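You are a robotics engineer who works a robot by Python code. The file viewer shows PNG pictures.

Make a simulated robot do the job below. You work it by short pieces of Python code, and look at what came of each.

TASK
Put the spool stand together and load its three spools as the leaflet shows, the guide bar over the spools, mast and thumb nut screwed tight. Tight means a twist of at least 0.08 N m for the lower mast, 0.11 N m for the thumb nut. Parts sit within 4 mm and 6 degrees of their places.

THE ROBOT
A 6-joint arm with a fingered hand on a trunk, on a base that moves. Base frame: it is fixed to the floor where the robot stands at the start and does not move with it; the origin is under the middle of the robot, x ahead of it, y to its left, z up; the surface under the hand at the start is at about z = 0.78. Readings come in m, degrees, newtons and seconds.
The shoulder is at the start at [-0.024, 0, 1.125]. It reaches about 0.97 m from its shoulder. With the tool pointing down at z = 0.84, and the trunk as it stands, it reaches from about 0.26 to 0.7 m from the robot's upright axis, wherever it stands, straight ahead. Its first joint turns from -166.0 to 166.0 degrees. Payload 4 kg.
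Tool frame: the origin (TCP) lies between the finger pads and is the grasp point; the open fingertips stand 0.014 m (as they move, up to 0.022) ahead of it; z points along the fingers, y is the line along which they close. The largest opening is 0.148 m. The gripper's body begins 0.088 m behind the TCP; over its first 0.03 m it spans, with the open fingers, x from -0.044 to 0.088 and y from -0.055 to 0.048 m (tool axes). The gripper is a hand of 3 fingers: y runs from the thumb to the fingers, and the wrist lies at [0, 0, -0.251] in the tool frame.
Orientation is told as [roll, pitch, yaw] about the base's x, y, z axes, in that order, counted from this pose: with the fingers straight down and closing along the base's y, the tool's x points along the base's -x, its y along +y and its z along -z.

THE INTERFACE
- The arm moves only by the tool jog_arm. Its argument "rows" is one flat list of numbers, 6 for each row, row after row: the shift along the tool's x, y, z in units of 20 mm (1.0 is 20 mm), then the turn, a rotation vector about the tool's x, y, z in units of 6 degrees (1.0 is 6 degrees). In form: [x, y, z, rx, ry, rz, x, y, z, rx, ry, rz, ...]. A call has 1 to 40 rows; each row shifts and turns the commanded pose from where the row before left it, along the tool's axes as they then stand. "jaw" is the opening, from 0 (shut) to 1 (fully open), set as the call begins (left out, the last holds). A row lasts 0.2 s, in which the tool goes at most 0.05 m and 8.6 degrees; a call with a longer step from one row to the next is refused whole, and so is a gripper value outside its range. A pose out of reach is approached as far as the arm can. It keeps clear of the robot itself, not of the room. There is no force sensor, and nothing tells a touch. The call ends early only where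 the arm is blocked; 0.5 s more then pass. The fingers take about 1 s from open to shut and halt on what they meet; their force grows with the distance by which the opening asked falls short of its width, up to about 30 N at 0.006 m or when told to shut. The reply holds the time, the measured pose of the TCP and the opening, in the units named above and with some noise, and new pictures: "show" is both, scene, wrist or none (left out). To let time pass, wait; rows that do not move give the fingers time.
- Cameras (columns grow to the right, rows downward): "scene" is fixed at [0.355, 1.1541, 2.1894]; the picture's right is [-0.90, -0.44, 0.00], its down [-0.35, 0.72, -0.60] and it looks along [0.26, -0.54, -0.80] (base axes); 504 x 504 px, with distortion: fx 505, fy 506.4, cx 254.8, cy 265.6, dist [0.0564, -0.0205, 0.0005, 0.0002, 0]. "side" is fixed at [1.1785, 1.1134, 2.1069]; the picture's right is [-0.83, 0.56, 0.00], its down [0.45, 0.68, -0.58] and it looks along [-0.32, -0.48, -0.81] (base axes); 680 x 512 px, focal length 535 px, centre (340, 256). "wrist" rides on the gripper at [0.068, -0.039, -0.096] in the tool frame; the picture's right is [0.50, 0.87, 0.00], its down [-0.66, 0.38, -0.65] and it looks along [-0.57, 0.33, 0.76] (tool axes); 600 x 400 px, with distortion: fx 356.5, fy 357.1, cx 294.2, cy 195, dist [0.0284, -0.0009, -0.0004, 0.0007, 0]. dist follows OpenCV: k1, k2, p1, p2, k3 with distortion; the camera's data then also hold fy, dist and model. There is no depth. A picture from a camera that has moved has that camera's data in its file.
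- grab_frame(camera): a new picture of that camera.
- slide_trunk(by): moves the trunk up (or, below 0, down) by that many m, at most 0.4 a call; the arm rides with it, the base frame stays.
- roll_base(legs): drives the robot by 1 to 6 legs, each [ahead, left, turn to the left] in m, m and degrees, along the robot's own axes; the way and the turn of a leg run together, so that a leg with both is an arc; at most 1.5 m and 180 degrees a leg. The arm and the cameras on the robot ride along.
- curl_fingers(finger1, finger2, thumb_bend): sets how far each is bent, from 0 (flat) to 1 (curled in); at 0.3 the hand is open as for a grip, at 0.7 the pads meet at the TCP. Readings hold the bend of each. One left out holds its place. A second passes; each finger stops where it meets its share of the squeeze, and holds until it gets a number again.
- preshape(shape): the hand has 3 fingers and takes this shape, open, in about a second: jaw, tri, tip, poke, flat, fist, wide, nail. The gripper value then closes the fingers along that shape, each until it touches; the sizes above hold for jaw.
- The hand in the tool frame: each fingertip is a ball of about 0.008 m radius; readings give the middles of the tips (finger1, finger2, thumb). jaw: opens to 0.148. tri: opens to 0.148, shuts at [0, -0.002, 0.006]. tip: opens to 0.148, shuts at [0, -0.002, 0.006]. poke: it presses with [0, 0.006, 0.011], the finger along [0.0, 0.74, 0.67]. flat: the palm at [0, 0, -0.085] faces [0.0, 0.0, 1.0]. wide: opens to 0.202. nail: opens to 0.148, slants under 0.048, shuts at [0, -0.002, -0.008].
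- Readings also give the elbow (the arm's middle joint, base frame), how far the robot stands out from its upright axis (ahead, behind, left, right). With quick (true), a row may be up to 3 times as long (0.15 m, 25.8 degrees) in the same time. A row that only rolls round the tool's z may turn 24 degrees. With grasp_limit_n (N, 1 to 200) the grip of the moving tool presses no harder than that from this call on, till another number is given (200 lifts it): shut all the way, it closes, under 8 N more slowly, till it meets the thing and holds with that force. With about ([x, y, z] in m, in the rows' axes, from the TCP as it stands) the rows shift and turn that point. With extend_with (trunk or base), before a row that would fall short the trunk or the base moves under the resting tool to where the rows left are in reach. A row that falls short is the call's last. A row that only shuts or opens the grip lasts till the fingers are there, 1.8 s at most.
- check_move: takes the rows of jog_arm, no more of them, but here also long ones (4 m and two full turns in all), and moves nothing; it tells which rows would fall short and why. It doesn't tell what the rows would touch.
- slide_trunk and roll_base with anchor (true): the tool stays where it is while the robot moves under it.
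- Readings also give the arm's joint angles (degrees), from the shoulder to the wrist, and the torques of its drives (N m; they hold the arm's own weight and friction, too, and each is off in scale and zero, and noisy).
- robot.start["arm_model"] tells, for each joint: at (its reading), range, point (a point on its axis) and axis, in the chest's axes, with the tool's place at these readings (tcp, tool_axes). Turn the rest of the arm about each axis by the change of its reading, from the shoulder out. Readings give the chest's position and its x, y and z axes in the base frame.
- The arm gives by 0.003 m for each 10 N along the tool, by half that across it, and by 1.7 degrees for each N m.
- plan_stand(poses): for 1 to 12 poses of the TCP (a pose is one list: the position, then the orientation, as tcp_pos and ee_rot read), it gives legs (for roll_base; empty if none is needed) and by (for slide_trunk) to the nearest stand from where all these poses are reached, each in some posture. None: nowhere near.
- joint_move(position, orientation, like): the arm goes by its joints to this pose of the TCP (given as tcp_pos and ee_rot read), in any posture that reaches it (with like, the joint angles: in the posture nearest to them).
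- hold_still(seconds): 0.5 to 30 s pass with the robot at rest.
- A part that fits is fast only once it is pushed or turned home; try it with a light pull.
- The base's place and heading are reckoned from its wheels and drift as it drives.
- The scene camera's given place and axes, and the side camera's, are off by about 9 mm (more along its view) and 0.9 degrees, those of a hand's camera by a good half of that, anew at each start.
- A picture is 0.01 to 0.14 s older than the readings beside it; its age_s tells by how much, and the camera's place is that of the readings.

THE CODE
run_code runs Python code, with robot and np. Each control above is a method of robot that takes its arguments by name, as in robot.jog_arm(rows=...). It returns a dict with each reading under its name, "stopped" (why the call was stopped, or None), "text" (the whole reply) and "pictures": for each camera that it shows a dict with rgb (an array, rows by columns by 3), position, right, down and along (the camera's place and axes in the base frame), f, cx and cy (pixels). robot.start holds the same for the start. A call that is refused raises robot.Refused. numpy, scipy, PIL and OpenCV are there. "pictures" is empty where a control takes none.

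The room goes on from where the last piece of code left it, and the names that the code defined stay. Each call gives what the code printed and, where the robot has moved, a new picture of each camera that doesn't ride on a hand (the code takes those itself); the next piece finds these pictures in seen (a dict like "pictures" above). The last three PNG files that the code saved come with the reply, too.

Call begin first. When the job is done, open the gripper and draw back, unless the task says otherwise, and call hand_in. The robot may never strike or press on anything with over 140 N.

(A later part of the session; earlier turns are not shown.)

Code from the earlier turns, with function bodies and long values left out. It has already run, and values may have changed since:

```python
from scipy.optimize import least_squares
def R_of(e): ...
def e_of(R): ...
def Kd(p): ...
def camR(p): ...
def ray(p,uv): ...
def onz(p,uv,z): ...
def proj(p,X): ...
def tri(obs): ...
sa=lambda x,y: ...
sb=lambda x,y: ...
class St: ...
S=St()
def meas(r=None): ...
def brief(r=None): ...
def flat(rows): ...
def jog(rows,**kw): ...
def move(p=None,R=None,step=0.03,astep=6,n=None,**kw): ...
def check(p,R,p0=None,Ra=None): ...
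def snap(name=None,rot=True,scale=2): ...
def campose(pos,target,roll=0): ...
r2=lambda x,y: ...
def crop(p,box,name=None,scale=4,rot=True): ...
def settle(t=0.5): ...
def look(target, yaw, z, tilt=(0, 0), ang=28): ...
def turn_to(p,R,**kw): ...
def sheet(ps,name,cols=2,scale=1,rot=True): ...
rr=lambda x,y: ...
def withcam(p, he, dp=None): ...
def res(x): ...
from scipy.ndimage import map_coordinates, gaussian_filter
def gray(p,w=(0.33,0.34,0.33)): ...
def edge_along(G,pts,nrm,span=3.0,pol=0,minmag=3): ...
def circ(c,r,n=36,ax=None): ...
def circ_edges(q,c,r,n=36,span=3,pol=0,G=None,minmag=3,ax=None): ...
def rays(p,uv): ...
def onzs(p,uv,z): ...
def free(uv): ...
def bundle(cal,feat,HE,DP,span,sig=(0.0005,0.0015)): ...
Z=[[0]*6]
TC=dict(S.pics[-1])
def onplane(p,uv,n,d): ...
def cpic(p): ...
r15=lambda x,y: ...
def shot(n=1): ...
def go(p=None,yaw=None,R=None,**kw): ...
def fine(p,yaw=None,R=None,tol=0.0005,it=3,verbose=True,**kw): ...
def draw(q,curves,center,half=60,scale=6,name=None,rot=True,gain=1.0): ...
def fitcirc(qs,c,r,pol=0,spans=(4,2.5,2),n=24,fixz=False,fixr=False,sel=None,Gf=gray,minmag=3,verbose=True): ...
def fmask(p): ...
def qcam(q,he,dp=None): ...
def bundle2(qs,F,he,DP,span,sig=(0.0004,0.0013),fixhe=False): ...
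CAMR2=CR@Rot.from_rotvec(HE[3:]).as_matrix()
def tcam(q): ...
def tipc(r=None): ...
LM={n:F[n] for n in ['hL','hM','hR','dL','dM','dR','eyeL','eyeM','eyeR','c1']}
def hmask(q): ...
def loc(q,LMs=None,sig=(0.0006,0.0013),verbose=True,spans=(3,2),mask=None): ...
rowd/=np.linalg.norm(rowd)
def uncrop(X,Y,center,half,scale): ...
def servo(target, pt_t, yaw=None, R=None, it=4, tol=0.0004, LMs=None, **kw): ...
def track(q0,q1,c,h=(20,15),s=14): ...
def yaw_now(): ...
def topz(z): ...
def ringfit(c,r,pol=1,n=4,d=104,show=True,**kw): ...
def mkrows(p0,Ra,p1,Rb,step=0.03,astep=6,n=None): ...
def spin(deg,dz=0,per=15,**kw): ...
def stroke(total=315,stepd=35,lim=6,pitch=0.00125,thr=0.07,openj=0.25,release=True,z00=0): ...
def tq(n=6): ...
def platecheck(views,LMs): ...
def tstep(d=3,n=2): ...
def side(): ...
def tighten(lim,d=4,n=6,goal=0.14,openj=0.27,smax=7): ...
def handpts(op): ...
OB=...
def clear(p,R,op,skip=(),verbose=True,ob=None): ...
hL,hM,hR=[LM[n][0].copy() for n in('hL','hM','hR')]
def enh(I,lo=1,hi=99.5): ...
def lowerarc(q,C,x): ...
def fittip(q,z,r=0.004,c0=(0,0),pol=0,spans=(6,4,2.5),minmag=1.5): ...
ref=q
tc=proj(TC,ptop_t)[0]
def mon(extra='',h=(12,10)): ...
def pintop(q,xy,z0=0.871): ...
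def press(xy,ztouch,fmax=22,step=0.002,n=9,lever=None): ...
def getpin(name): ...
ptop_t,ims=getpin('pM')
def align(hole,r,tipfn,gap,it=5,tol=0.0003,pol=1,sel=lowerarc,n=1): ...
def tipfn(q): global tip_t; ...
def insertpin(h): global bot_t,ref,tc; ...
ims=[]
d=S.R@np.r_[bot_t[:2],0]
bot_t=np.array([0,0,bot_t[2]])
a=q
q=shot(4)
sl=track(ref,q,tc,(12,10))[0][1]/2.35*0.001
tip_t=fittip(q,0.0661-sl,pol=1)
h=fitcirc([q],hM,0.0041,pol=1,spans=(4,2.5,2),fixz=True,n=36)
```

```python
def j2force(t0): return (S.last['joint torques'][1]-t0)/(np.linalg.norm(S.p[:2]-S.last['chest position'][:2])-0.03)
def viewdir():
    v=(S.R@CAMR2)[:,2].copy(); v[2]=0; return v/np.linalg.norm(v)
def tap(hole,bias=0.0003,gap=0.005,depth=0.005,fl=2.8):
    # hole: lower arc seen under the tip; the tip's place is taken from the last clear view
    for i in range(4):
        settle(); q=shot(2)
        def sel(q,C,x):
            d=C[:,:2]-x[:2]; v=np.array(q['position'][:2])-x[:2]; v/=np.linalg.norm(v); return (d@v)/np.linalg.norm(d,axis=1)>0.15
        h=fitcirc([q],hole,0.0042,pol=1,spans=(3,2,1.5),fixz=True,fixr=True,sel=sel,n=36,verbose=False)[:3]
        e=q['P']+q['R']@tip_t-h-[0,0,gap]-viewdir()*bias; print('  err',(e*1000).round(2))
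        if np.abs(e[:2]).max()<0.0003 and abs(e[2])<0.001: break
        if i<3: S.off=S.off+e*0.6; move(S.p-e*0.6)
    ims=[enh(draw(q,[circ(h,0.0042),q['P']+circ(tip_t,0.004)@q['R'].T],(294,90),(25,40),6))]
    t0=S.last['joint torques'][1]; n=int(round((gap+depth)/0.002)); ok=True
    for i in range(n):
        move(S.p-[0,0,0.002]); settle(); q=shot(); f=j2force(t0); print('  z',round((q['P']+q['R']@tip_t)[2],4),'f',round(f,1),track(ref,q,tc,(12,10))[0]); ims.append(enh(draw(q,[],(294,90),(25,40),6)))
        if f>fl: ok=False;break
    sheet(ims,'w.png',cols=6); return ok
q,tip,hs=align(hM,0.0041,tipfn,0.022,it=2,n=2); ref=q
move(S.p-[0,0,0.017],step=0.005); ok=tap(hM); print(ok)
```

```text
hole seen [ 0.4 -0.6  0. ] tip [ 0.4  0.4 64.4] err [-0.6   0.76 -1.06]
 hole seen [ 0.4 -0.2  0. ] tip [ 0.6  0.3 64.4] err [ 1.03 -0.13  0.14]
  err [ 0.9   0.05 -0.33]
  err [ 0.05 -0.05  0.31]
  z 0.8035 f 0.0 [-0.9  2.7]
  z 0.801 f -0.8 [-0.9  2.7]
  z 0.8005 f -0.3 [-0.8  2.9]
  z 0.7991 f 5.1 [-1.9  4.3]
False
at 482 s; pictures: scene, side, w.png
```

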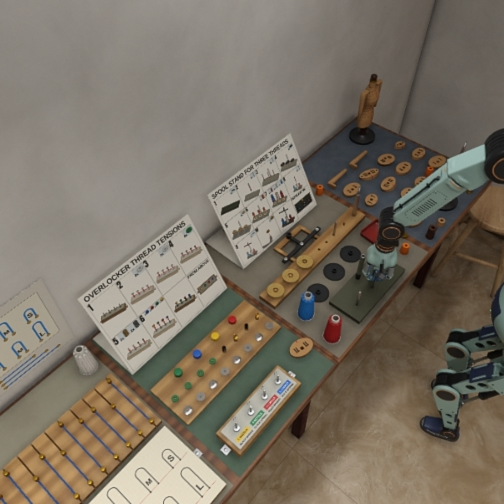

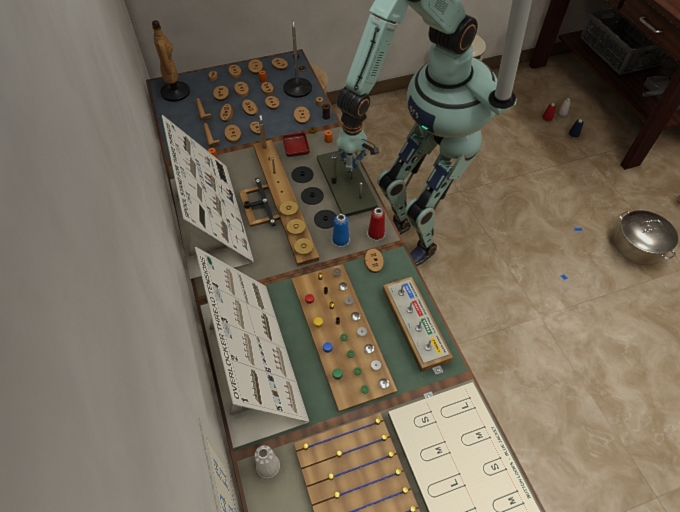

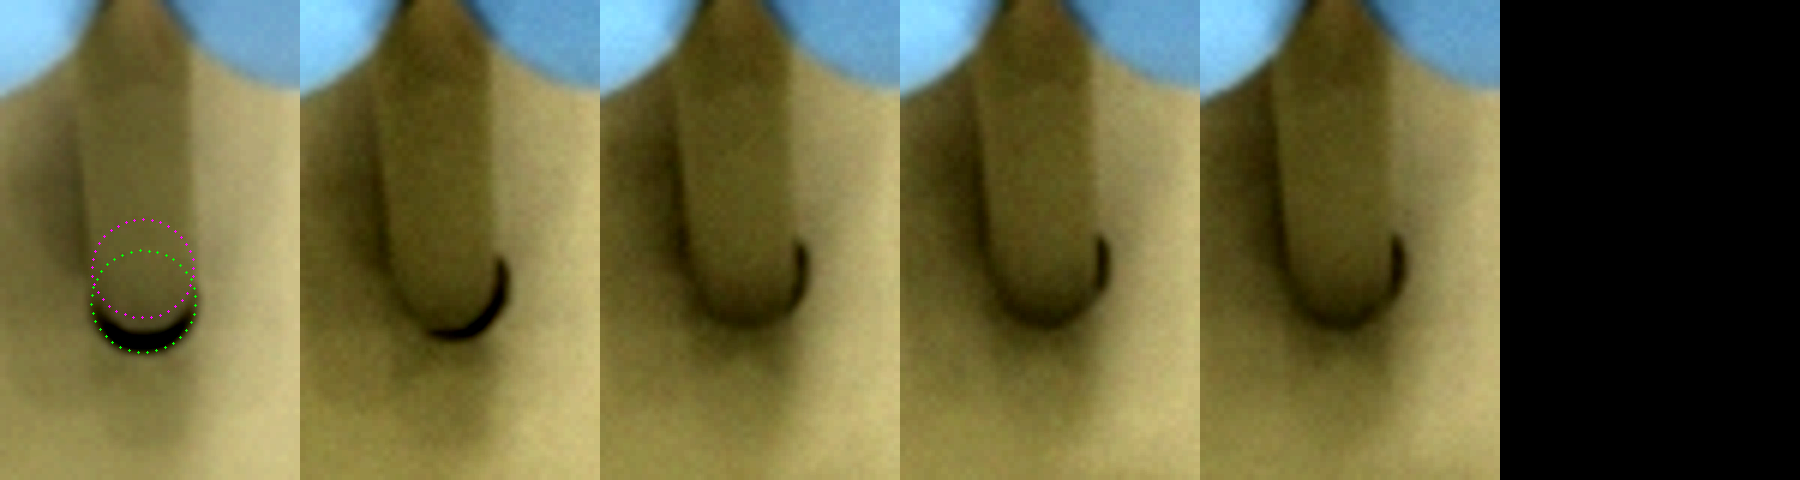

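```python
from scipy.special import erf
def crescent(q,hole,tip,rh=0.0042,rp=0.004):
    Gq=gray(q); tw=q['P']+q['R']@tip
    def ell(c,r):
        uv=proj(q,circ(c,r,72)); return np.r_[(uv.max(0)+uv.min(0))/2,(uv.max(0)-uv.min(0))/2]
    H=ell(hole,rh);T=ell(tw,rp);T2=ell(tw+[0,0,0.01],rp); grow=(T2[2]-T[2])/(T2[1]-T[1]); sh=(T2[0]-T[0])/(T2[1]-T[1])
    x0,y0=int(H[0]),int(H[1]); ys,xs=np.mgrid[max(0,y0-13):int(max(T[1],H[1]))+14,x0-15:x0+16]; I=Gq[ys,xs]
    def model(x):
        dh=(np.hypot((xs-x[0])/H[2],(ys-x[1])/H[3])-1)*H[2]
        dy=ys-x[3]; dp=np.where(dy<0,(np.hypot((xs-x[2])/T[2],dy/T[3])-1)*T[2],np.abs(xs-x[2]-sh*dy)-T[2]-grow*dy)
        ss=lambda d:1/(1+np.exp(np.clip(d/0.25,-40,40)))
        p=ss(dp);h=ss(dh)*(1-p);b=1-p-h; X=(xs-x0)/15;Y=(ys-y0)/15
        B=[gaussian_filter(k,0.8) for k in(p,p*Y,p*X,h,b,b*X,b*Y,b*X*X,b*Y*Y,b*X*Y,b*np.exp(-np.maximum(dp,0)/3))]
        A=np.stack([k.ravel() for k in B],1); 
        w=np.linalg.lstsq(np.r_[A,[[0,0,0,3,0,0,0,0,0,0,0]]],np.r_[I.ravel(),3*0.15*np.median(I)],rcond=None)[0]; return (A@w).reshape(I.shape)
    best=None
    for d in((0,0),(0,-2),(0,2)):
        f=least_squares(lambda x:np.r_[(model(x)-I).ravel(),(x-np.r_[H[:2],T[:2]])*1.0],np.r_[H[:2],T[:2]+d],diff_step=None,x_scale=1,max_nfev=25)
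        if best is None or f.cost<best.cost: best=f
    x=best.x; h=onz(q,proj(q,hole)[0]+x[:2]-H[:2],hole[2]); t=onz(tcam(q),proj(q,tw)[0]+x[2:]-T[:2],tip[2])
    return h,t,best.fun[:-4].std()
def creep(hole,gaps=(0.010,0.008,0.0065,0.005,0.0035,0.002),fl=3.5,bias=0.0001):
    global tip_t
    ims=[]; t0=None
    for k,g in enumerate(gaps):
        settle(); q=shot(2); h,tip_t,s=crescent(q,hole,tip_t); tw=q['P']+q['R']@tip_t; e=tw-h-viewdir()*bias
        print('  gap',round(e[2]*1000,1),'err',(e[:2]*1000).round(2),'tip',(tip_t*1000).round(1),'rms',round(s,1))
        ims.append(enh(draw(q,[circ(h,0.0042),q['P']+circ(tip_t,0.004)@q['R'].T],(294,90),(20,30),6)))
        c=np.r_[-e[:2]*(0.7 if np.abs(e[:2]).max()>0.00015 else 0),min(g-e[2],-0.0004)]; S.off[:2]-=c[:2]; move(S.p+c)
    settle(); t0=S.last['joint torques'][1]; ok=True
    for i in range(4):
        move(S.p-[0,0,0.0018]); settle(); q=shot(); f=j2force(t0); print('  z',round((q['P']+q['R']@tip_t)[2],4),'f',round(f,1),track(ref,q,tc,(12,10))[0]); ims.append(enh(draw(q,[],(294,90),(20,30),6)))
        if f>fl: ok=False;break
    sheet(ims,'w.png',cols=5); return ok
move(S.p+[0,0,0.016],step=0.005); move(S.p-[0,0,0.002]); ref=shot()
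print(creep(hM))
```

```text
gap 10.8 err [-0.05  1.71] tip [ 2.1 -0.5 64.4] rms 1.6
  gap 11.6 err [-0.18  0.55] tip [ 2.1 -0.1 64.4] rms 2.0
  gap 6.9 err [ 0.95 -0.03] tip [ 1.5  0.7 64.4] rms 1.8
  gap 6.9 err [ 0.97 -0.01] tip [ 1.5  0.7 64.4] rms 1.8
  gap 3.9 err [-0.94 -2.16] tip [-0.1 -0.1 64.4] rms 2.2
  gap 4.0 err [-0.1  -1.51] tip [-0.  -0.2 64.4] rms 2.2
  z 0.8004 f -0.2 [ 0.9 -3.1]
  z 0.7989 f -0.7 [ 0.5 -3.4]
  z 0.7964 f 0.4 [ 0.7 -4.3]
  z 0.7959 f 2.1 [ 0.8 -3.7]
True
at 494 s; pictures: scene, side, w.png
```

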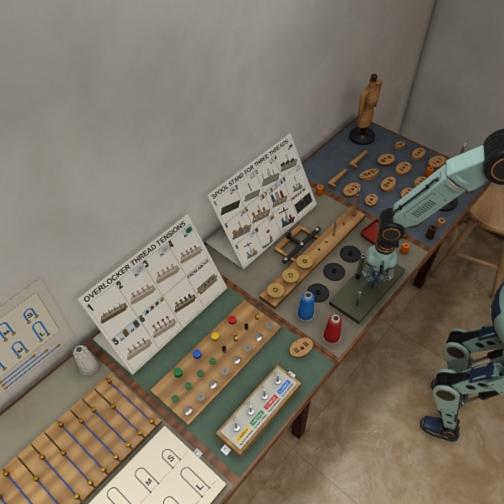

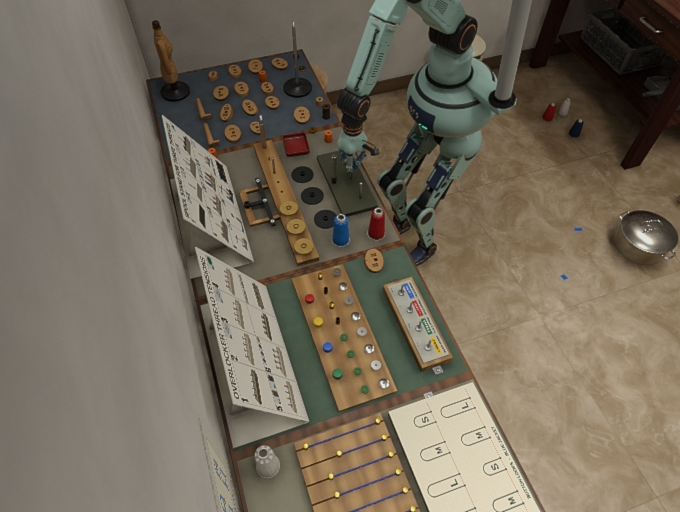

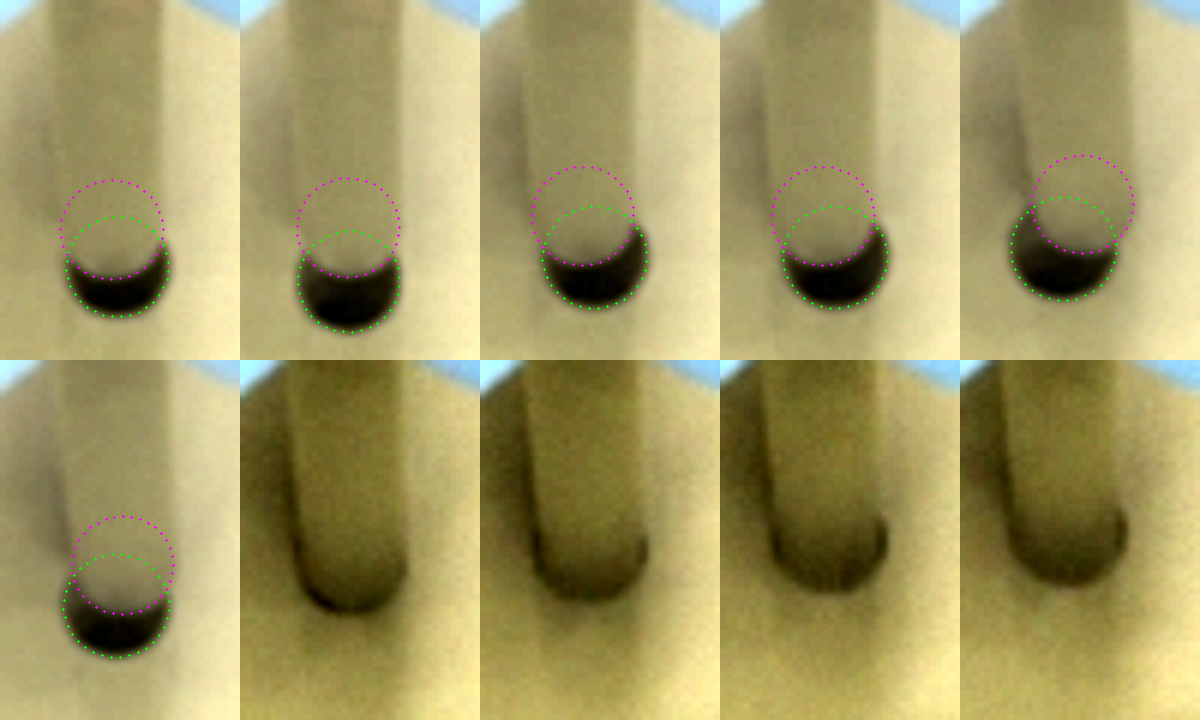

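```python
def pushpin(zmin=0.846):
    t0=S.t_free
    while S.p[2]+S.off[2]>zmin:
        move(S.p-[0,0,0.003]); q=shot(); f=j2force(t0); print('  z',round(q['P'][2],4),'f',round(f,1),track(ref,q,tc,(12,10)))
        if f>11.5: break
    move(S.p+[0,0,0.003]); jog(Z*3,jaw=0.17); settle(); return loc(shot())
S.t_free=-20.2
q=pushpin()
draw(q,[circ(hM,0.0043),circ(np.r_[hM[:2],0.870],0.004)],(294,150),(45,110),3,'w.png',gain=1.4); brief()
```

```text
z 0.8576 f 2.9 (array([ 0.8, -2.2]), 0.98)
  z 0.8555 f 5.6 (array([ 0.8, -2.4]), 0.96)
  z 0.8544 f 8.7 (array([1.5, 0. ]), 0.98)
  z 0.8516 f 8.0 (array([1., 1.]), 0.98)
  z 0.8481 f 10.2 (array([0.8, 2.8]), 0.97)
  loc ['hR', 'dR', 'c1'] [-0.23 -0.28 -0.17] [0.06 0.08 0.01] rms 0.51
t 499.9 p [0.4398, 0.1026, 0.8469] e [0.0, -0.3, -104.7] op 0.0267 q [-12.6, 33.8, 0.0, 109.8, -3.8, 29.1, 30.4] stop None
at 500 s; pictures: scene, side, w.png
```

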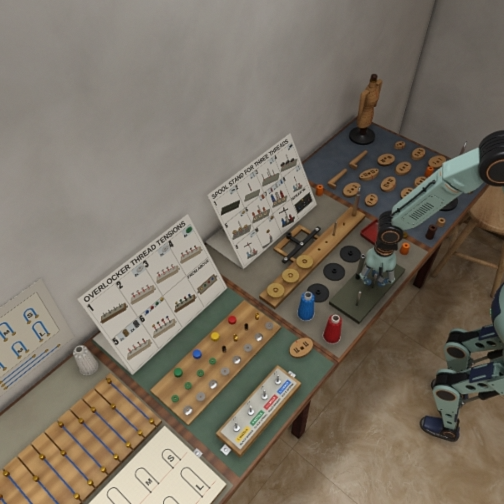

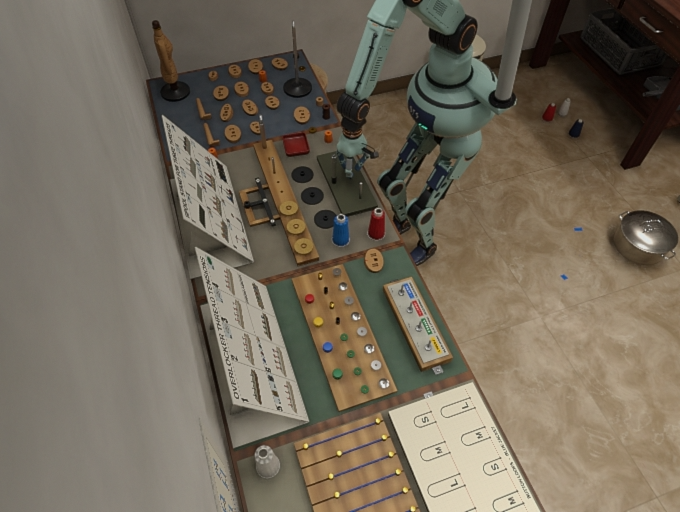

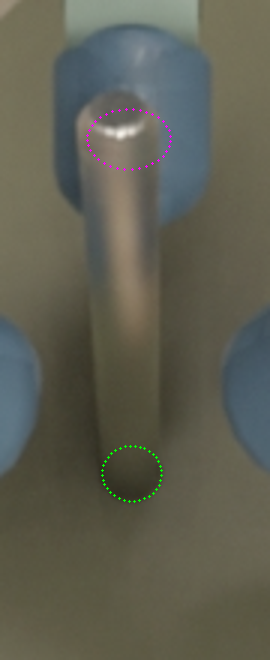

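```python
S.off[:]=0.5*(S.off+q['P']-S.p)
press(hM[:2],0.886,fmax=20,n=10)
LM.pop('hM'); OB['pinM']=(hM[:2],.004,.004,.8,.872)
go((hM[0],hM[1],0.99),step=0.02)
ptop_t,ims=getpin('pR')
go((0.5,-0.04,1.0));go((hR[0],hR[1],1.0),-75); clear(np.r_[hR[:2],0.84],-75,0.025)
q=servo(np.r_[hR[:2],0.895],np.zeros(3),it=1,step=0.02); q=loc(shot(4))
tip_t=fittip(q,ptop_t[2]+0.085,pol=1)
ims.append(draw(tcam(q),[circ(ptop_t,0.004),circ(tip_t,0.004)],(294,130),(40,120),3,gain=1.4)); sheet(ims,'w.png',cols=4)
```

```text
[(np.float64(0.887), 0.8888, np.float64(0.9), np.float64(0.0058)), (np.float64(0.885), 0.8861, np.float64(0.0), np.float64(0.0058)), (np.float64(0.883), 0.8855, np.float64(4.2), np.float64(0.0061)), (np.float64(0.881), 0.8845, np.float64(8.3), np.float64(0.0059)), (np.float64(0.879), 0.8842, np.float64(12.6), np.float64(0.0062)), (np.float64(0.877), 0.8835, np.float64(17.9), np.float64(0.0062)), (np.float64(0.875), 0.8824, np.float64(21.2), np.float64(0.0057))]
  clear mm {}
  loc ['eyeM', 'eyeR'] [-0.6  -0.86 -0.41] [-0.01  0.01 -0.01] rms 0.23
 err mm [ 0.78  1.64 -0.2 ]
  loc ['eyeM', 'eyeR'] [-0.33 -0.23 -0.54] [-0.02  0.01  0.01] rms 0.18
 err mm [0.52 0.19 0.67]
  loc ['eyeM', 'eyeR'] [ 0.2  -1.37 -0.25] [-0.02 -0.   -0.01] rms 0.18
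 err mm [ 0.2   0.24 -0.11]
  no landmarks
0.0041 [[0.0105, 0.0053, 0.0064], [-0.0084, 0.0039, 0.006], [0.0006, -0.0082, 0.0051]]
top_t [-0.0015 -0.0004 -0.0181]
  clear mm {'pinM': 29}
  loc ['hR', 'dR', 'eyeR'] [-0.35 -0.15 -0.26] [-0.01 -0.01  0.01] rms 0.33
 err mm [-0.24  0.16 -1.26]
  loc ['hR', 'dR', 'eyeR'] [-0.34 -0.16 -0.27] [-0.01 -0.01  0.  ] rms 0.34
  circle [0.0004 0.0008 0.0669 0.004 ] rms px 0.06 n 20
at 530 s; pictures: scene, side, w.png
```

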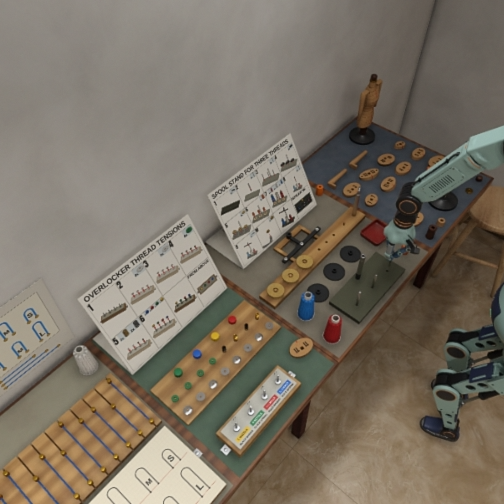

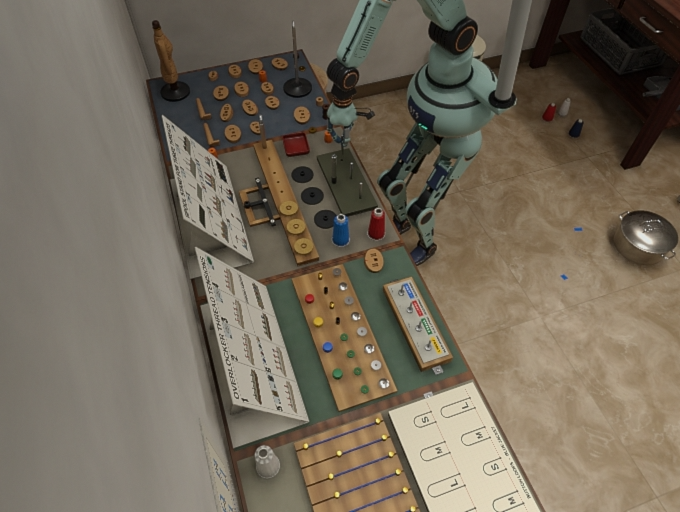

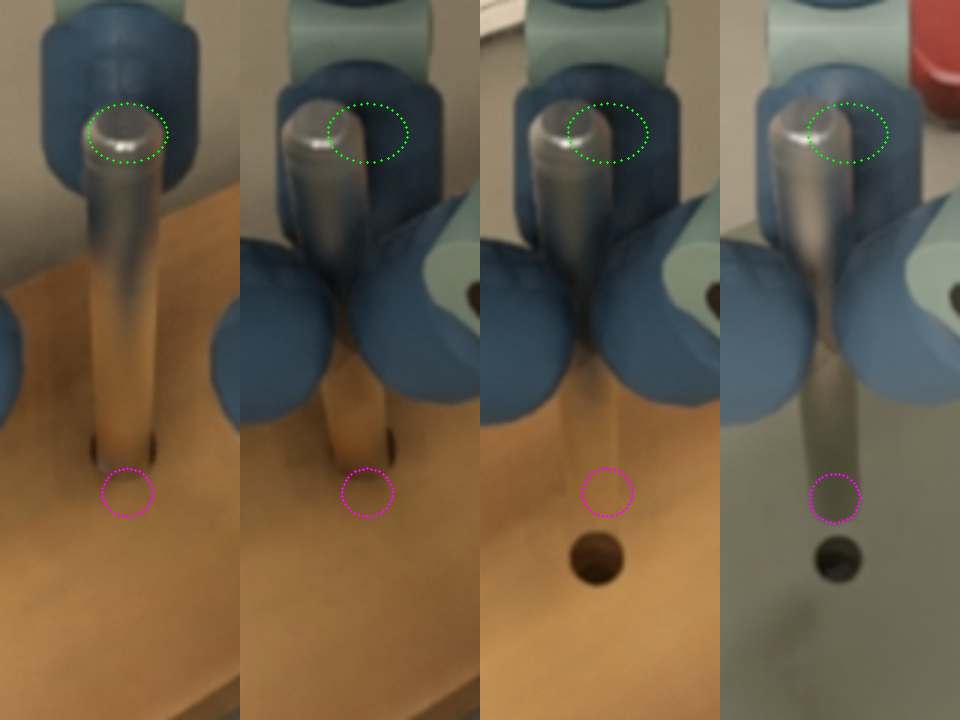

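```python
ptop_t=onz(tcam(q),uncrop(810-720,128,(294,130),(40,120),3),-0.019); tc=proj(TC,ptop_t)[0]; print(ptop_t)
tip_t=fittip(q,0.066,pol=1)
go(hR+[0,0,0.013]-S.R@tip_t,step=0.005); settle(); ref=shot(); S.t_free=S.last['joint torques'][1]
print(creep(hR))
```

```text
[ 0.0006  0.0027 -0.019 ]
  circle [0.0007 0.0006 0.066  0.004 ] rms px 0.06 n 20
  gap 13.6 err [-1.73  0.33] tip [ 1.   0.5 66. ] rms 2.3
  gap 10.1 err [-0.6  -0.02] tip [ 0.9  0.5 66. ] rms 2.2
  gap 8.0 err [-0.66  0.  ] tip [ 1.   0.5 66. ] rms 1.9
  gap 5.7 err [ 0.54 -0.87] tip [ 1.   0.5 66. ] rms 1.8
  gap 5.7 err [ 0.49 -0.84] tip [ 1.   0.5 66. ] rms 1.9
  gap 3.6 err [ 0.2  -0.58] tip [ 1.1  0.5 66. ] rms 1.9
  z 0.8005 f 0.1 [-0.7 -2.8]
  z 0.7985 f 0.9 [-0.9 -2.7]
  z 0.7976 f 4.6 [-0.4 -1.3]
False
at 541 s; pictures: scene, side, w.png
```

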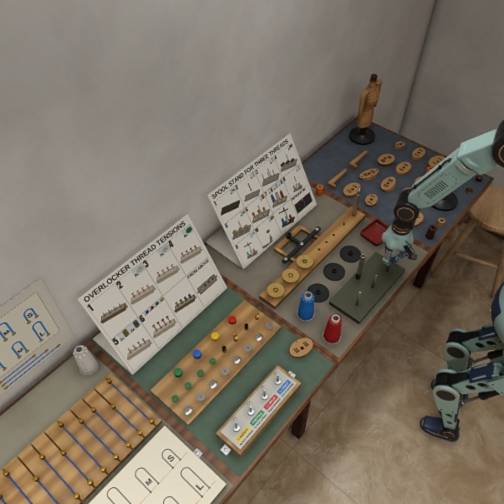

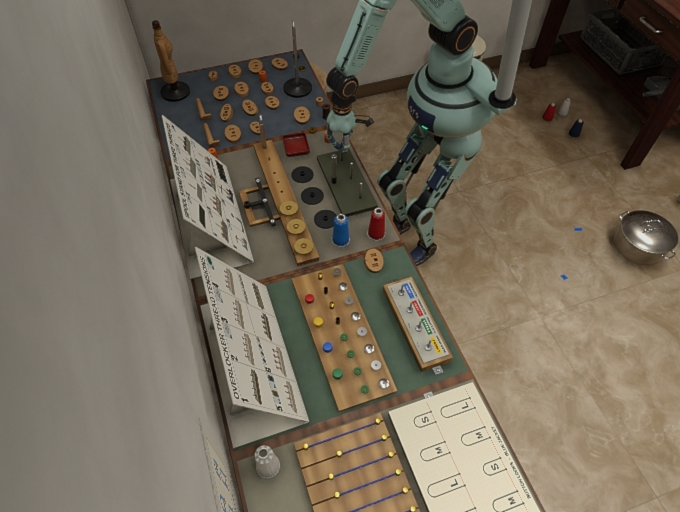

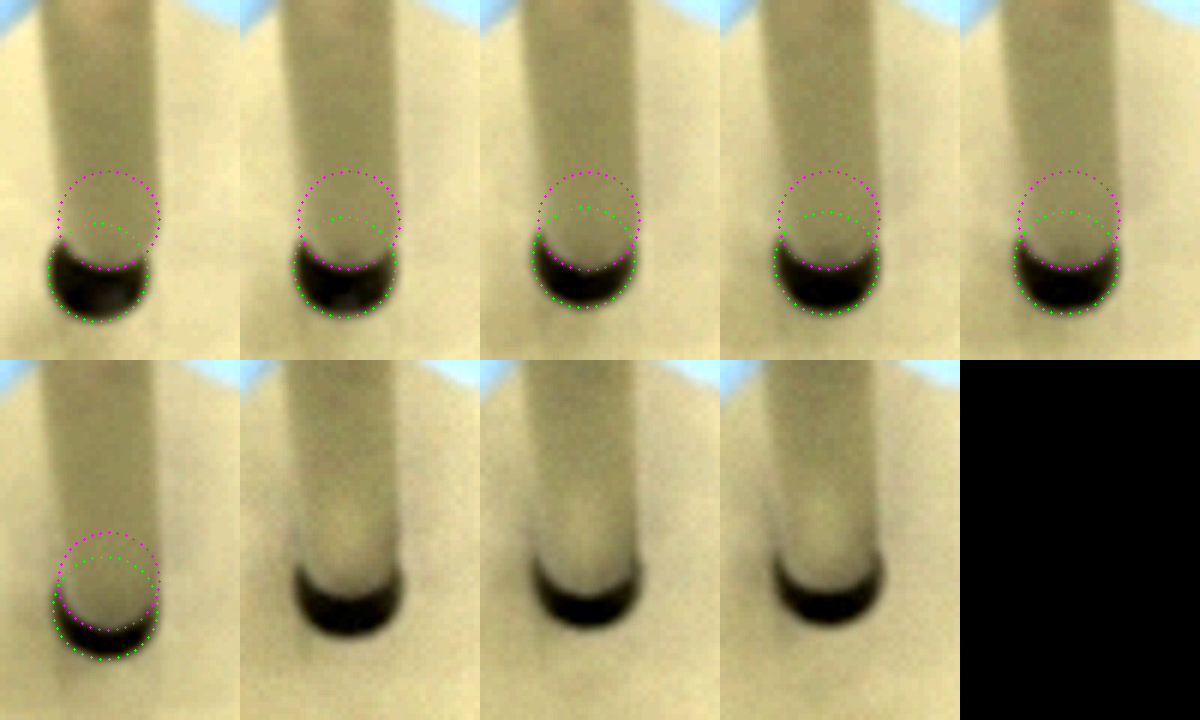

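```python
move(S.p+[0,0,0.011],step=0.004); move(S.p-[0,0,0.002]); settle(); ref=shot()
print(creep(hR,gaps=(0.005,0.004,0.003,0.002,0.001)))
```

```text
gap 4.1 err [ 3.8  -1.21] tip [-0.6  2.3 66. ] rms 2.9
  gap 4.8 err [-0.37  0.69] tip [-0.4  2.5 66. ] rms 1.7
  gap 4.8 err [-0.35  0.7 ] tip [-0.4  2.5 66. ] rms 1.8
  gap 3.2 err [-1.01 -0.16] tip [-0.3  1.4 66. ] rms 2.0
  gap 1.6 err [ 0.27 -0.96] tip [-0.3  1.2 66. ] rms 1.7
  z 0.7996 f -0.4 [2.8 2.2]
  z 0.7977 f -0.3 [2.4 1.3]
  z 0.7953 f 1.0 [2.7 1.1]
  z 0.7931 f 3.9 [2.8 1.8]
False
at 552 s; pictures: scene, side, w.png
```

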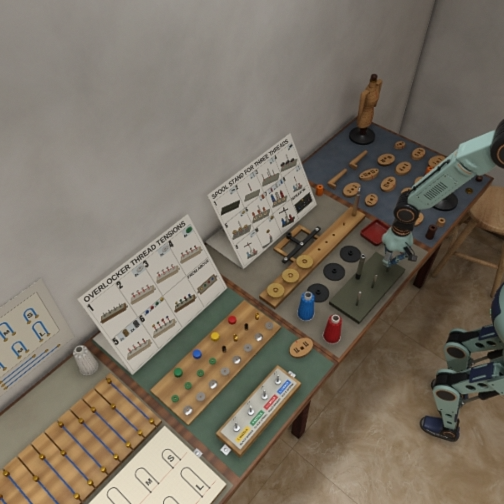

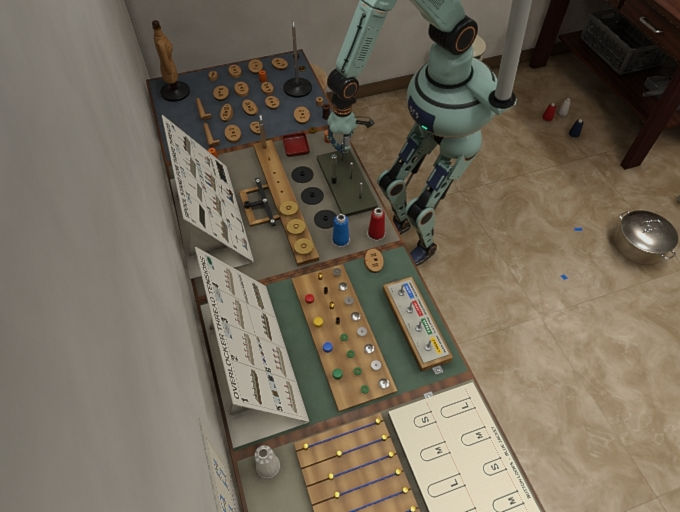

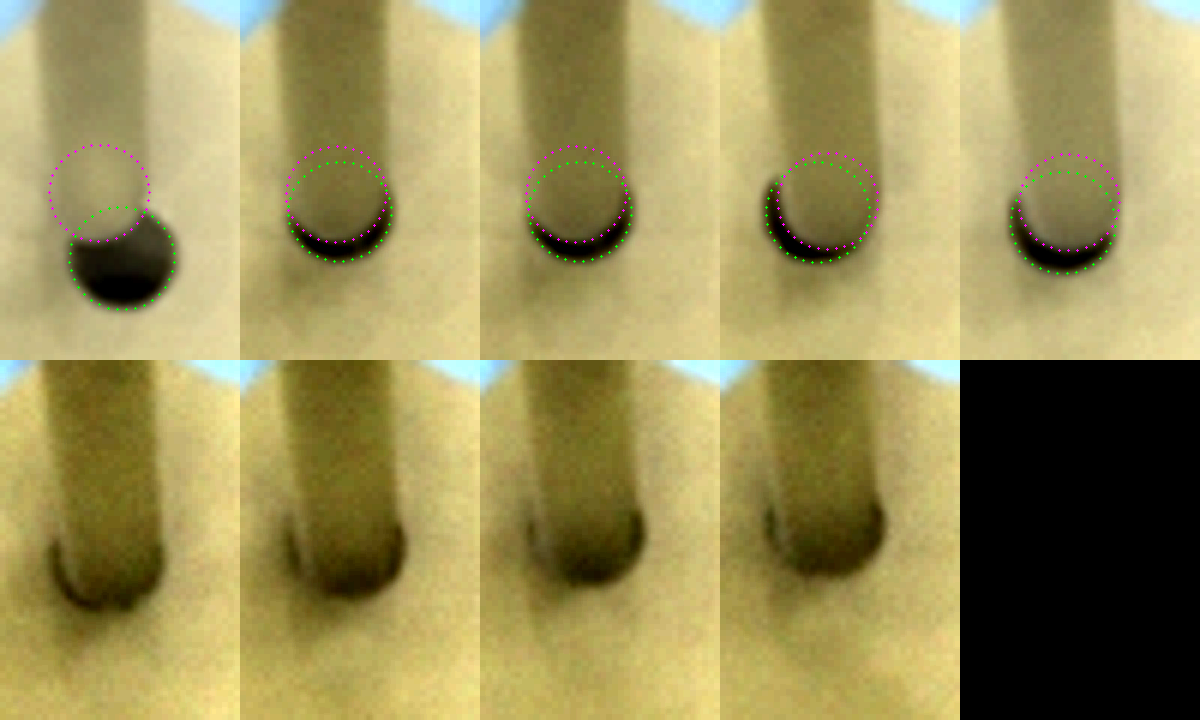

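```python
q=pushpin(); S.off[:]=0.5*(S.off+q['P']-S.p)
press(hR[:2],0.887,fmax=20,n=11)
LM.pop('hR'); OB['pinR']=(hR[:2],.004,.004,.8,.872)
go((hR[0],hR[1],0.99),step=0.02,jaw=1)
qs=[]
for p,yaw in [((0.36,0.06,0.98),-45),((0.42,0.22,0.98),-120),((0.38,0.0,0.98),30)]:
    go(p,yaw,astep=8); settle(); qs.append(loc(shot(2)))
sheet([draw(q,[circ(np.r_[h[:2],0.870],0.004) for h in(hL,hM,hR)],(300,200),(300,200),1) for q in qs],'w.png',scale=1.4)
```

```text
z 0.8556 f 3.2 (array([2. , 1.7]), 0.96)
  z 0.8547 f 4.7 (array([1.9, 3. ]), 0.98)
  z 0.8536 f 9.6 (array([2.2, 4.4]), 0.94)
  z 0.8499 f 7.7 (array([2.2, 4.9]), 0.96)
  z 0.8483 f 11.5 (array([2.2, 6.4]), 0.94)
  loc ['dR', 'eyeR'] [-0.19 -0.65 -0.14] [-0.01 -0.02  0.  ] rms 0.59
[(np.float64(0.8881), 0.8893, np.float64(0.3), np.float64(0.0062)), (np.float64(0.8861), 0.8878, np.float64(0.3), np.float64(0.0062)), (np.float64(0.8841), 0.8871, np.float64(7.6), np.float64(0.0062)), (np.float64(0.8821), 0.8862, np.float64(12.8), np.float64(0.0062)), (np.float64(0.8801), 0.8853, np.float64(18.2), np.float64(0.0055)), (np.float64(0.8781), 0.8851, np.float64(24.5), np.float64(0.0055))]
  loc ['dL', 'dM', 'dR', 'c1'] [ 0.42 -0.31 -0.11] [-0.02  0.03 -0.03] rms 0.36
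  loc ['dL', 'dM'] [-0.   -0.51 -0.12] [ 0.    0.03 -0.  ] rms 0.38
  loc ['dM', 'dR'] [-0.16 -0.59 -0.45] [-0.02  0.22 -0.03] rms 0.39
at 576 s; pictures: scene, side, w.png
```

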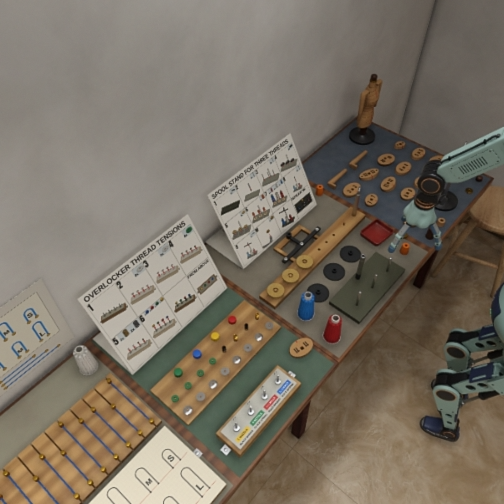

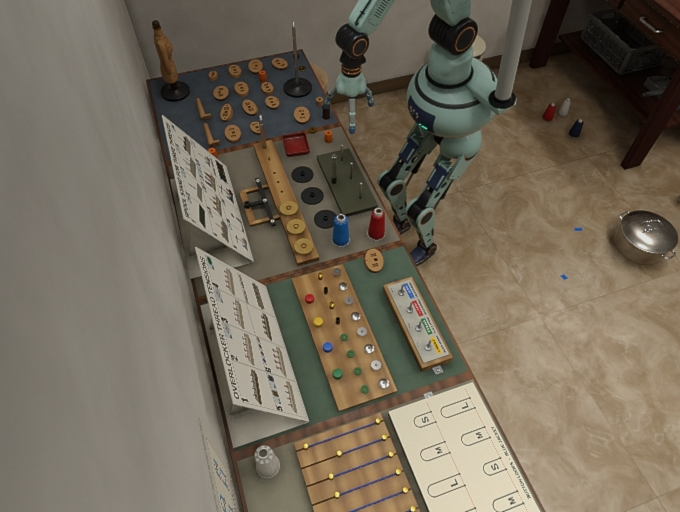

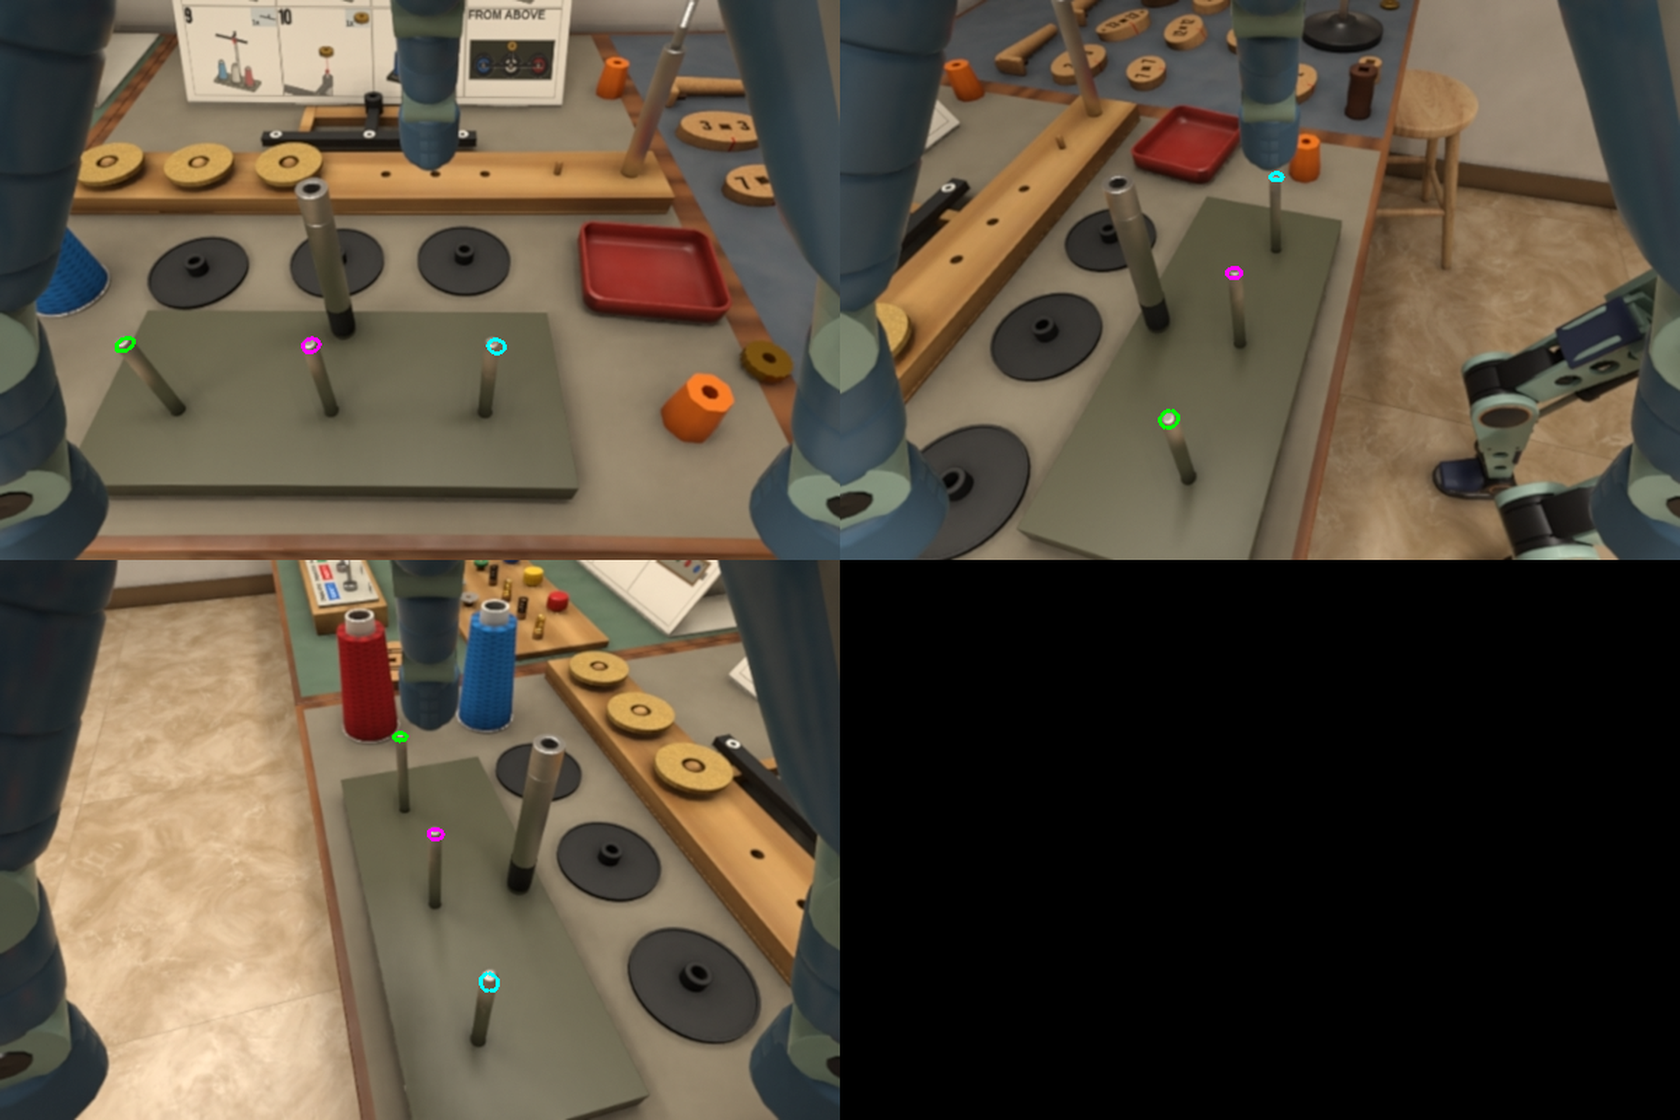

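```python
ims=[]
for h in(hL,hM,hR):
    for q in qs: ims.append(draw(q,[circ(np.r_[h[:2],0.871],0.003,16)],np.r_[h[:2],0.871],15,10))
sheet(ims,'w.png',cols=3)
```

```text
at 576 s; pictures: w.png
```

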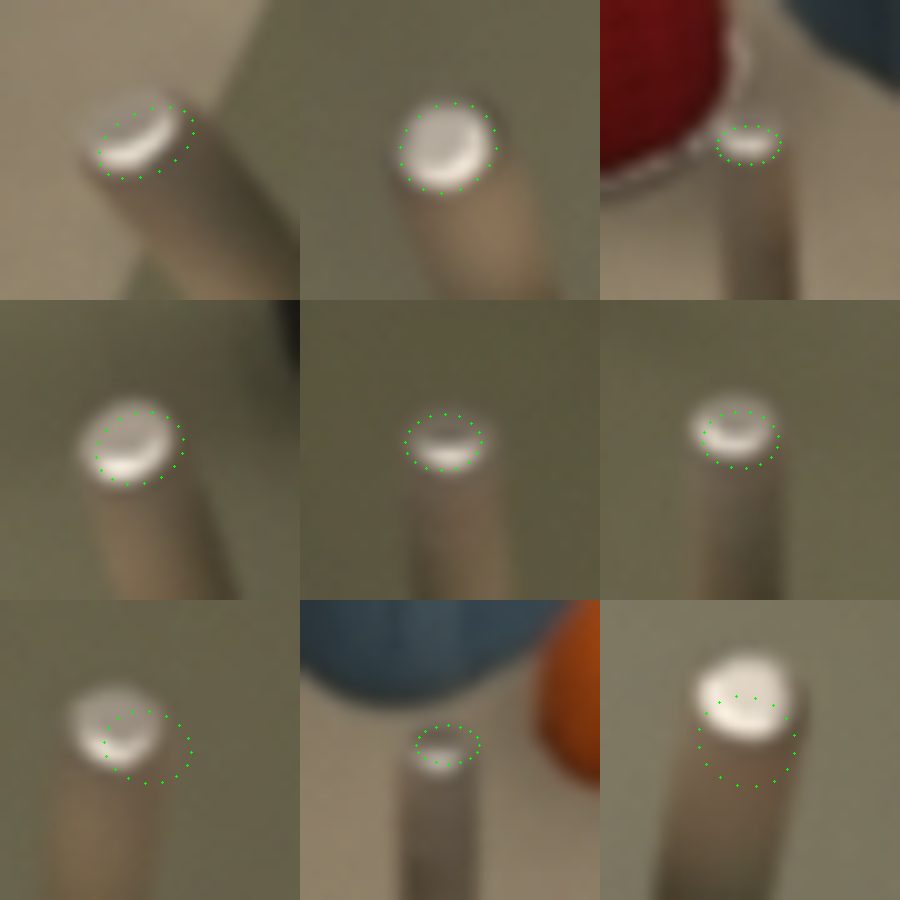

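```python
tops={0:[(135,130),(445,144),(748,140)],1:[(130,438),(447,443),(734,424)],2:[(116,722),(441,748),(746,695)]}
for k,h in enumerate((hL,hM,hR)):
    c=np.r_[h[:2],0.871]; X,e=tri([(q,uncrop(u[0]%300,u[1]%300,proj(q,c)[0],15,10)) for q,u in zip(qs,tops[k])]); print(((X-c)*1000).round(1),e)
go((hR[0],hR[1],0.98),-75,jaw=0.17); a=servo(np.r_[hR[:2]-0.001*rowd[:2],0.858],np.zeros(3),it=3,step=0.015,tol=0.0005)
jog(Z*5,jaw=0,grasp_limit_n=8); settle(); print(S.last['joint torques'],S.last['fingertips']); t0=S.last['joint torques'][1]
spin(10);spin(-10)
for i in range(3): move(S.p-[0,0,0.002]); print(round(j2force(t0),1),S.last['tcp_pos'])
move(S.p+[0,0,0.005]); jog(Z*3,jaw=0.17); settle(); b=loc(shot())
press(hR[:2]-0.0005*rowd[:2],0.886,fmax=34,n=14)
jog(Z*2,jaw=0.17); go(np.r_[hR[:2]-0.001*rowd[:2],0.858],step=0.015); settle(); c=loc(shot())
sheet([draw(q,[circ(hR,0.0043),circ(np.r_[hR[:2],0.871],0.003)],(294,130),(45,100),4,gain=1.4) for q in(a,b,c)],'w.png',cols=3)
```

```text
[0.1 0.2 0.9] [0.0004, 0.0001, 0.0003]
[-0.2  0.7  1.2] [0.0004, 0.0004, 0.0001]
[1.1 2.1 1.6] [0.0004, 0.0005, 0.0001]
  loc ['dR', 'eyeR'] [ 0.09 -0.15 -0.82] [ 0.01  0.04 -0.  ] rms 0.53
 err mm [-0.09  1.37 -0.55]
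  loc ['dR', 'eyeR'] [ 0.07 -0.42 -0.33] [ 0.    0.02 -0.  ] rms 0.56
 err mm [ 0.32  0.48 -0.48]
[0.32, -19.73, 0.27, -5.08, -0.01, -0.23, 0.0] [[0.0094, 0.0052, 0.006], [-0.0085, 0.0046, 0.0064], [0.0002, -0.0071, 0.0063]]
2.4 [0.415, 0.0136, 0.8578]
5.5 [0.4149, 0.0129, 0.8585]
10.5 [0.4149, 0.013, 0.858]
  loc ['dR', 'eyeR'] [ 0.4  -0.42 -0.31] [ 0.01  0.03 -0.01] rms 0.55
[(np.float64(0.8871), 0.8869, np.float64(-0.4), np.float64(0.0062)), (np.float64(0.8851), 0.887, np.float64(3.2), np.float64(0.0063)), (np.float64(0.8831), 0.8868, np.float64(9.6), np.float64(0.0063)), (np.float64(0.8811), 0.8857, np.float64(11.7), np.float64(0.0062)), (np.float64(0.8791), 0.8868, np.float64(15.5), np.float64(0.0062)), (np.float64(0.8771), 0.8868, np.float64(21.6), np.float64(0.0055)), (np.float64(0.8751), 0.8856, np.float64(26.0), np.float64(0.0056)), (np.float64(0.8731), 0.8852, np.float64(30.2), np.float64(0.0054)), (np.float64(0.8711), 0.8835, np.float64(35.1), np.float64(0.0053))]
  loc ['dR', 'eyeR'] [ 0.43 -1.23 -0.42] [ 0.    0.04 -0.01] rms 0.56
at 606 s; pictures: scene, side, w.png
```

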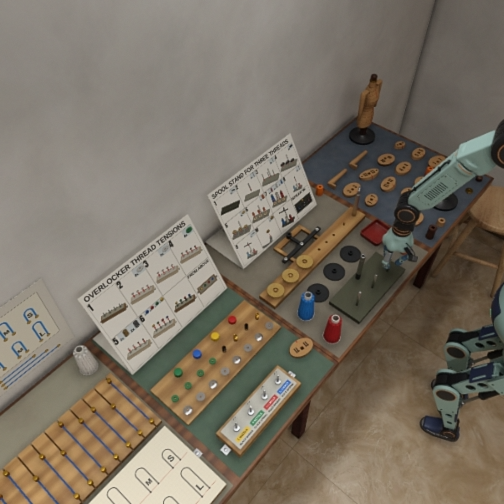

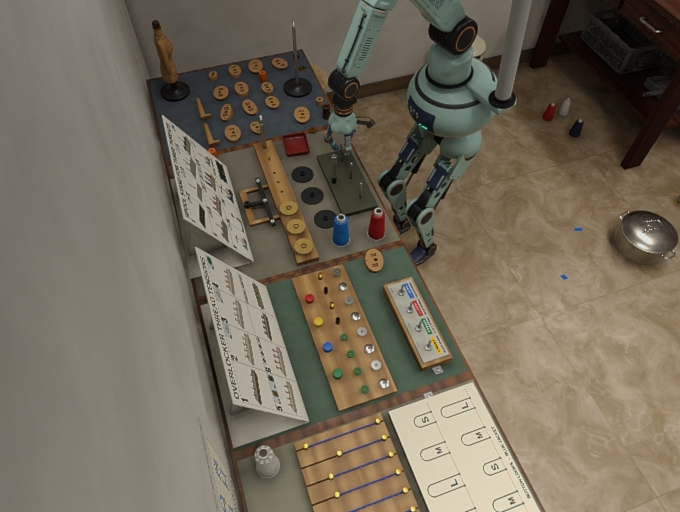

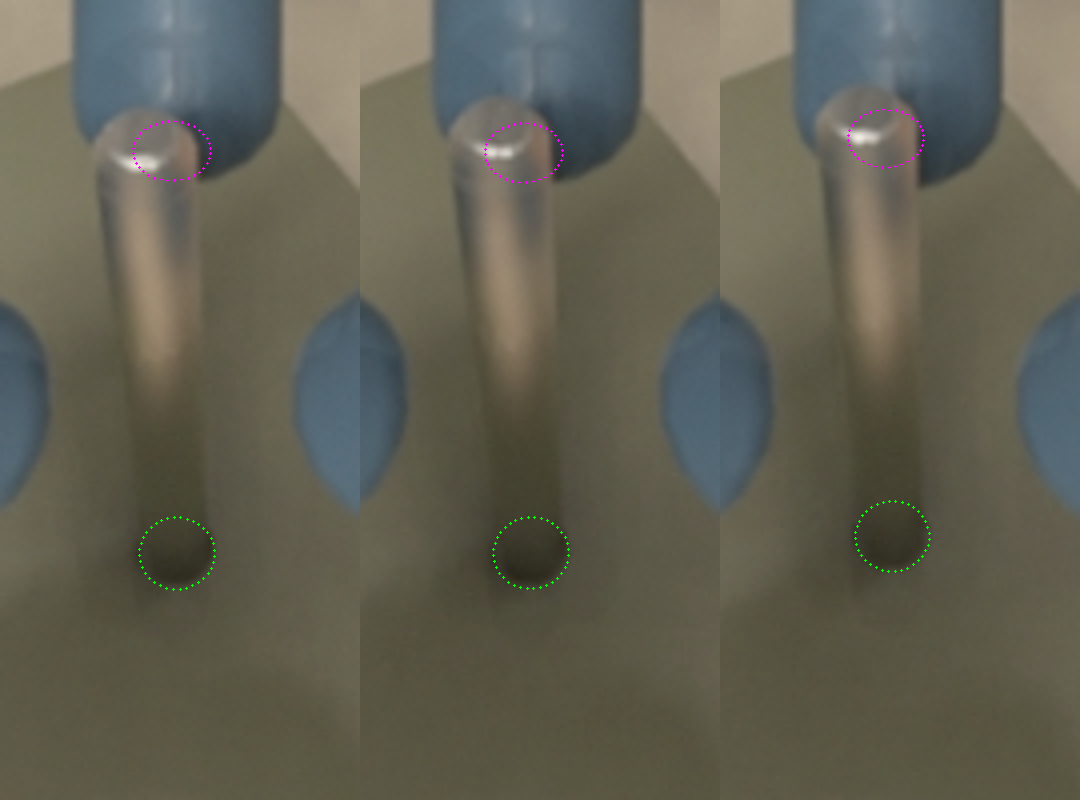

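```python
PT={'L':np.array([0.4639,0.1917,0.872]),'M':np.array([0.4394,0.1034,0.872]),'R':np.array([0.4168,0.0152,0.8725])}
go((hR[0],hR[1],0.98),step=0.02,jaw=0.4)
dR=LM['dR'][0].copy(); qs=[]
go((dR[0],dR[1],0.98),-45)
for yaw in(-45,-165):
    clear(np.r_[dR[:2],0.83],yaw,0.06)
go((dR[0],dR[1],0.83),-45,step=0.02); settle(); qs.append(loc(shot(3)))
go((dR[0],dR[1],0.88),-45,step=0.02)
p,R=look(dR,-45,0.86,(0,0),52); print(p); clear(p,R,0.06)
sheet([crop(qs[0],(150,150,450,400),scale=4)],'w.png',cols=1)
```

```text
clear mm {'mast': 39}
  clear mm {}
  loc ['eyeM'] [-0.18 -0.53 -0.45] [-0.01  0.02 -0.02] rms 0.26
[0.4183 0.0188 0.8597]
  clear mm {'pinM': 36, 'pinR': 19}
at 613 s; pictures: scene, side, w.png
```

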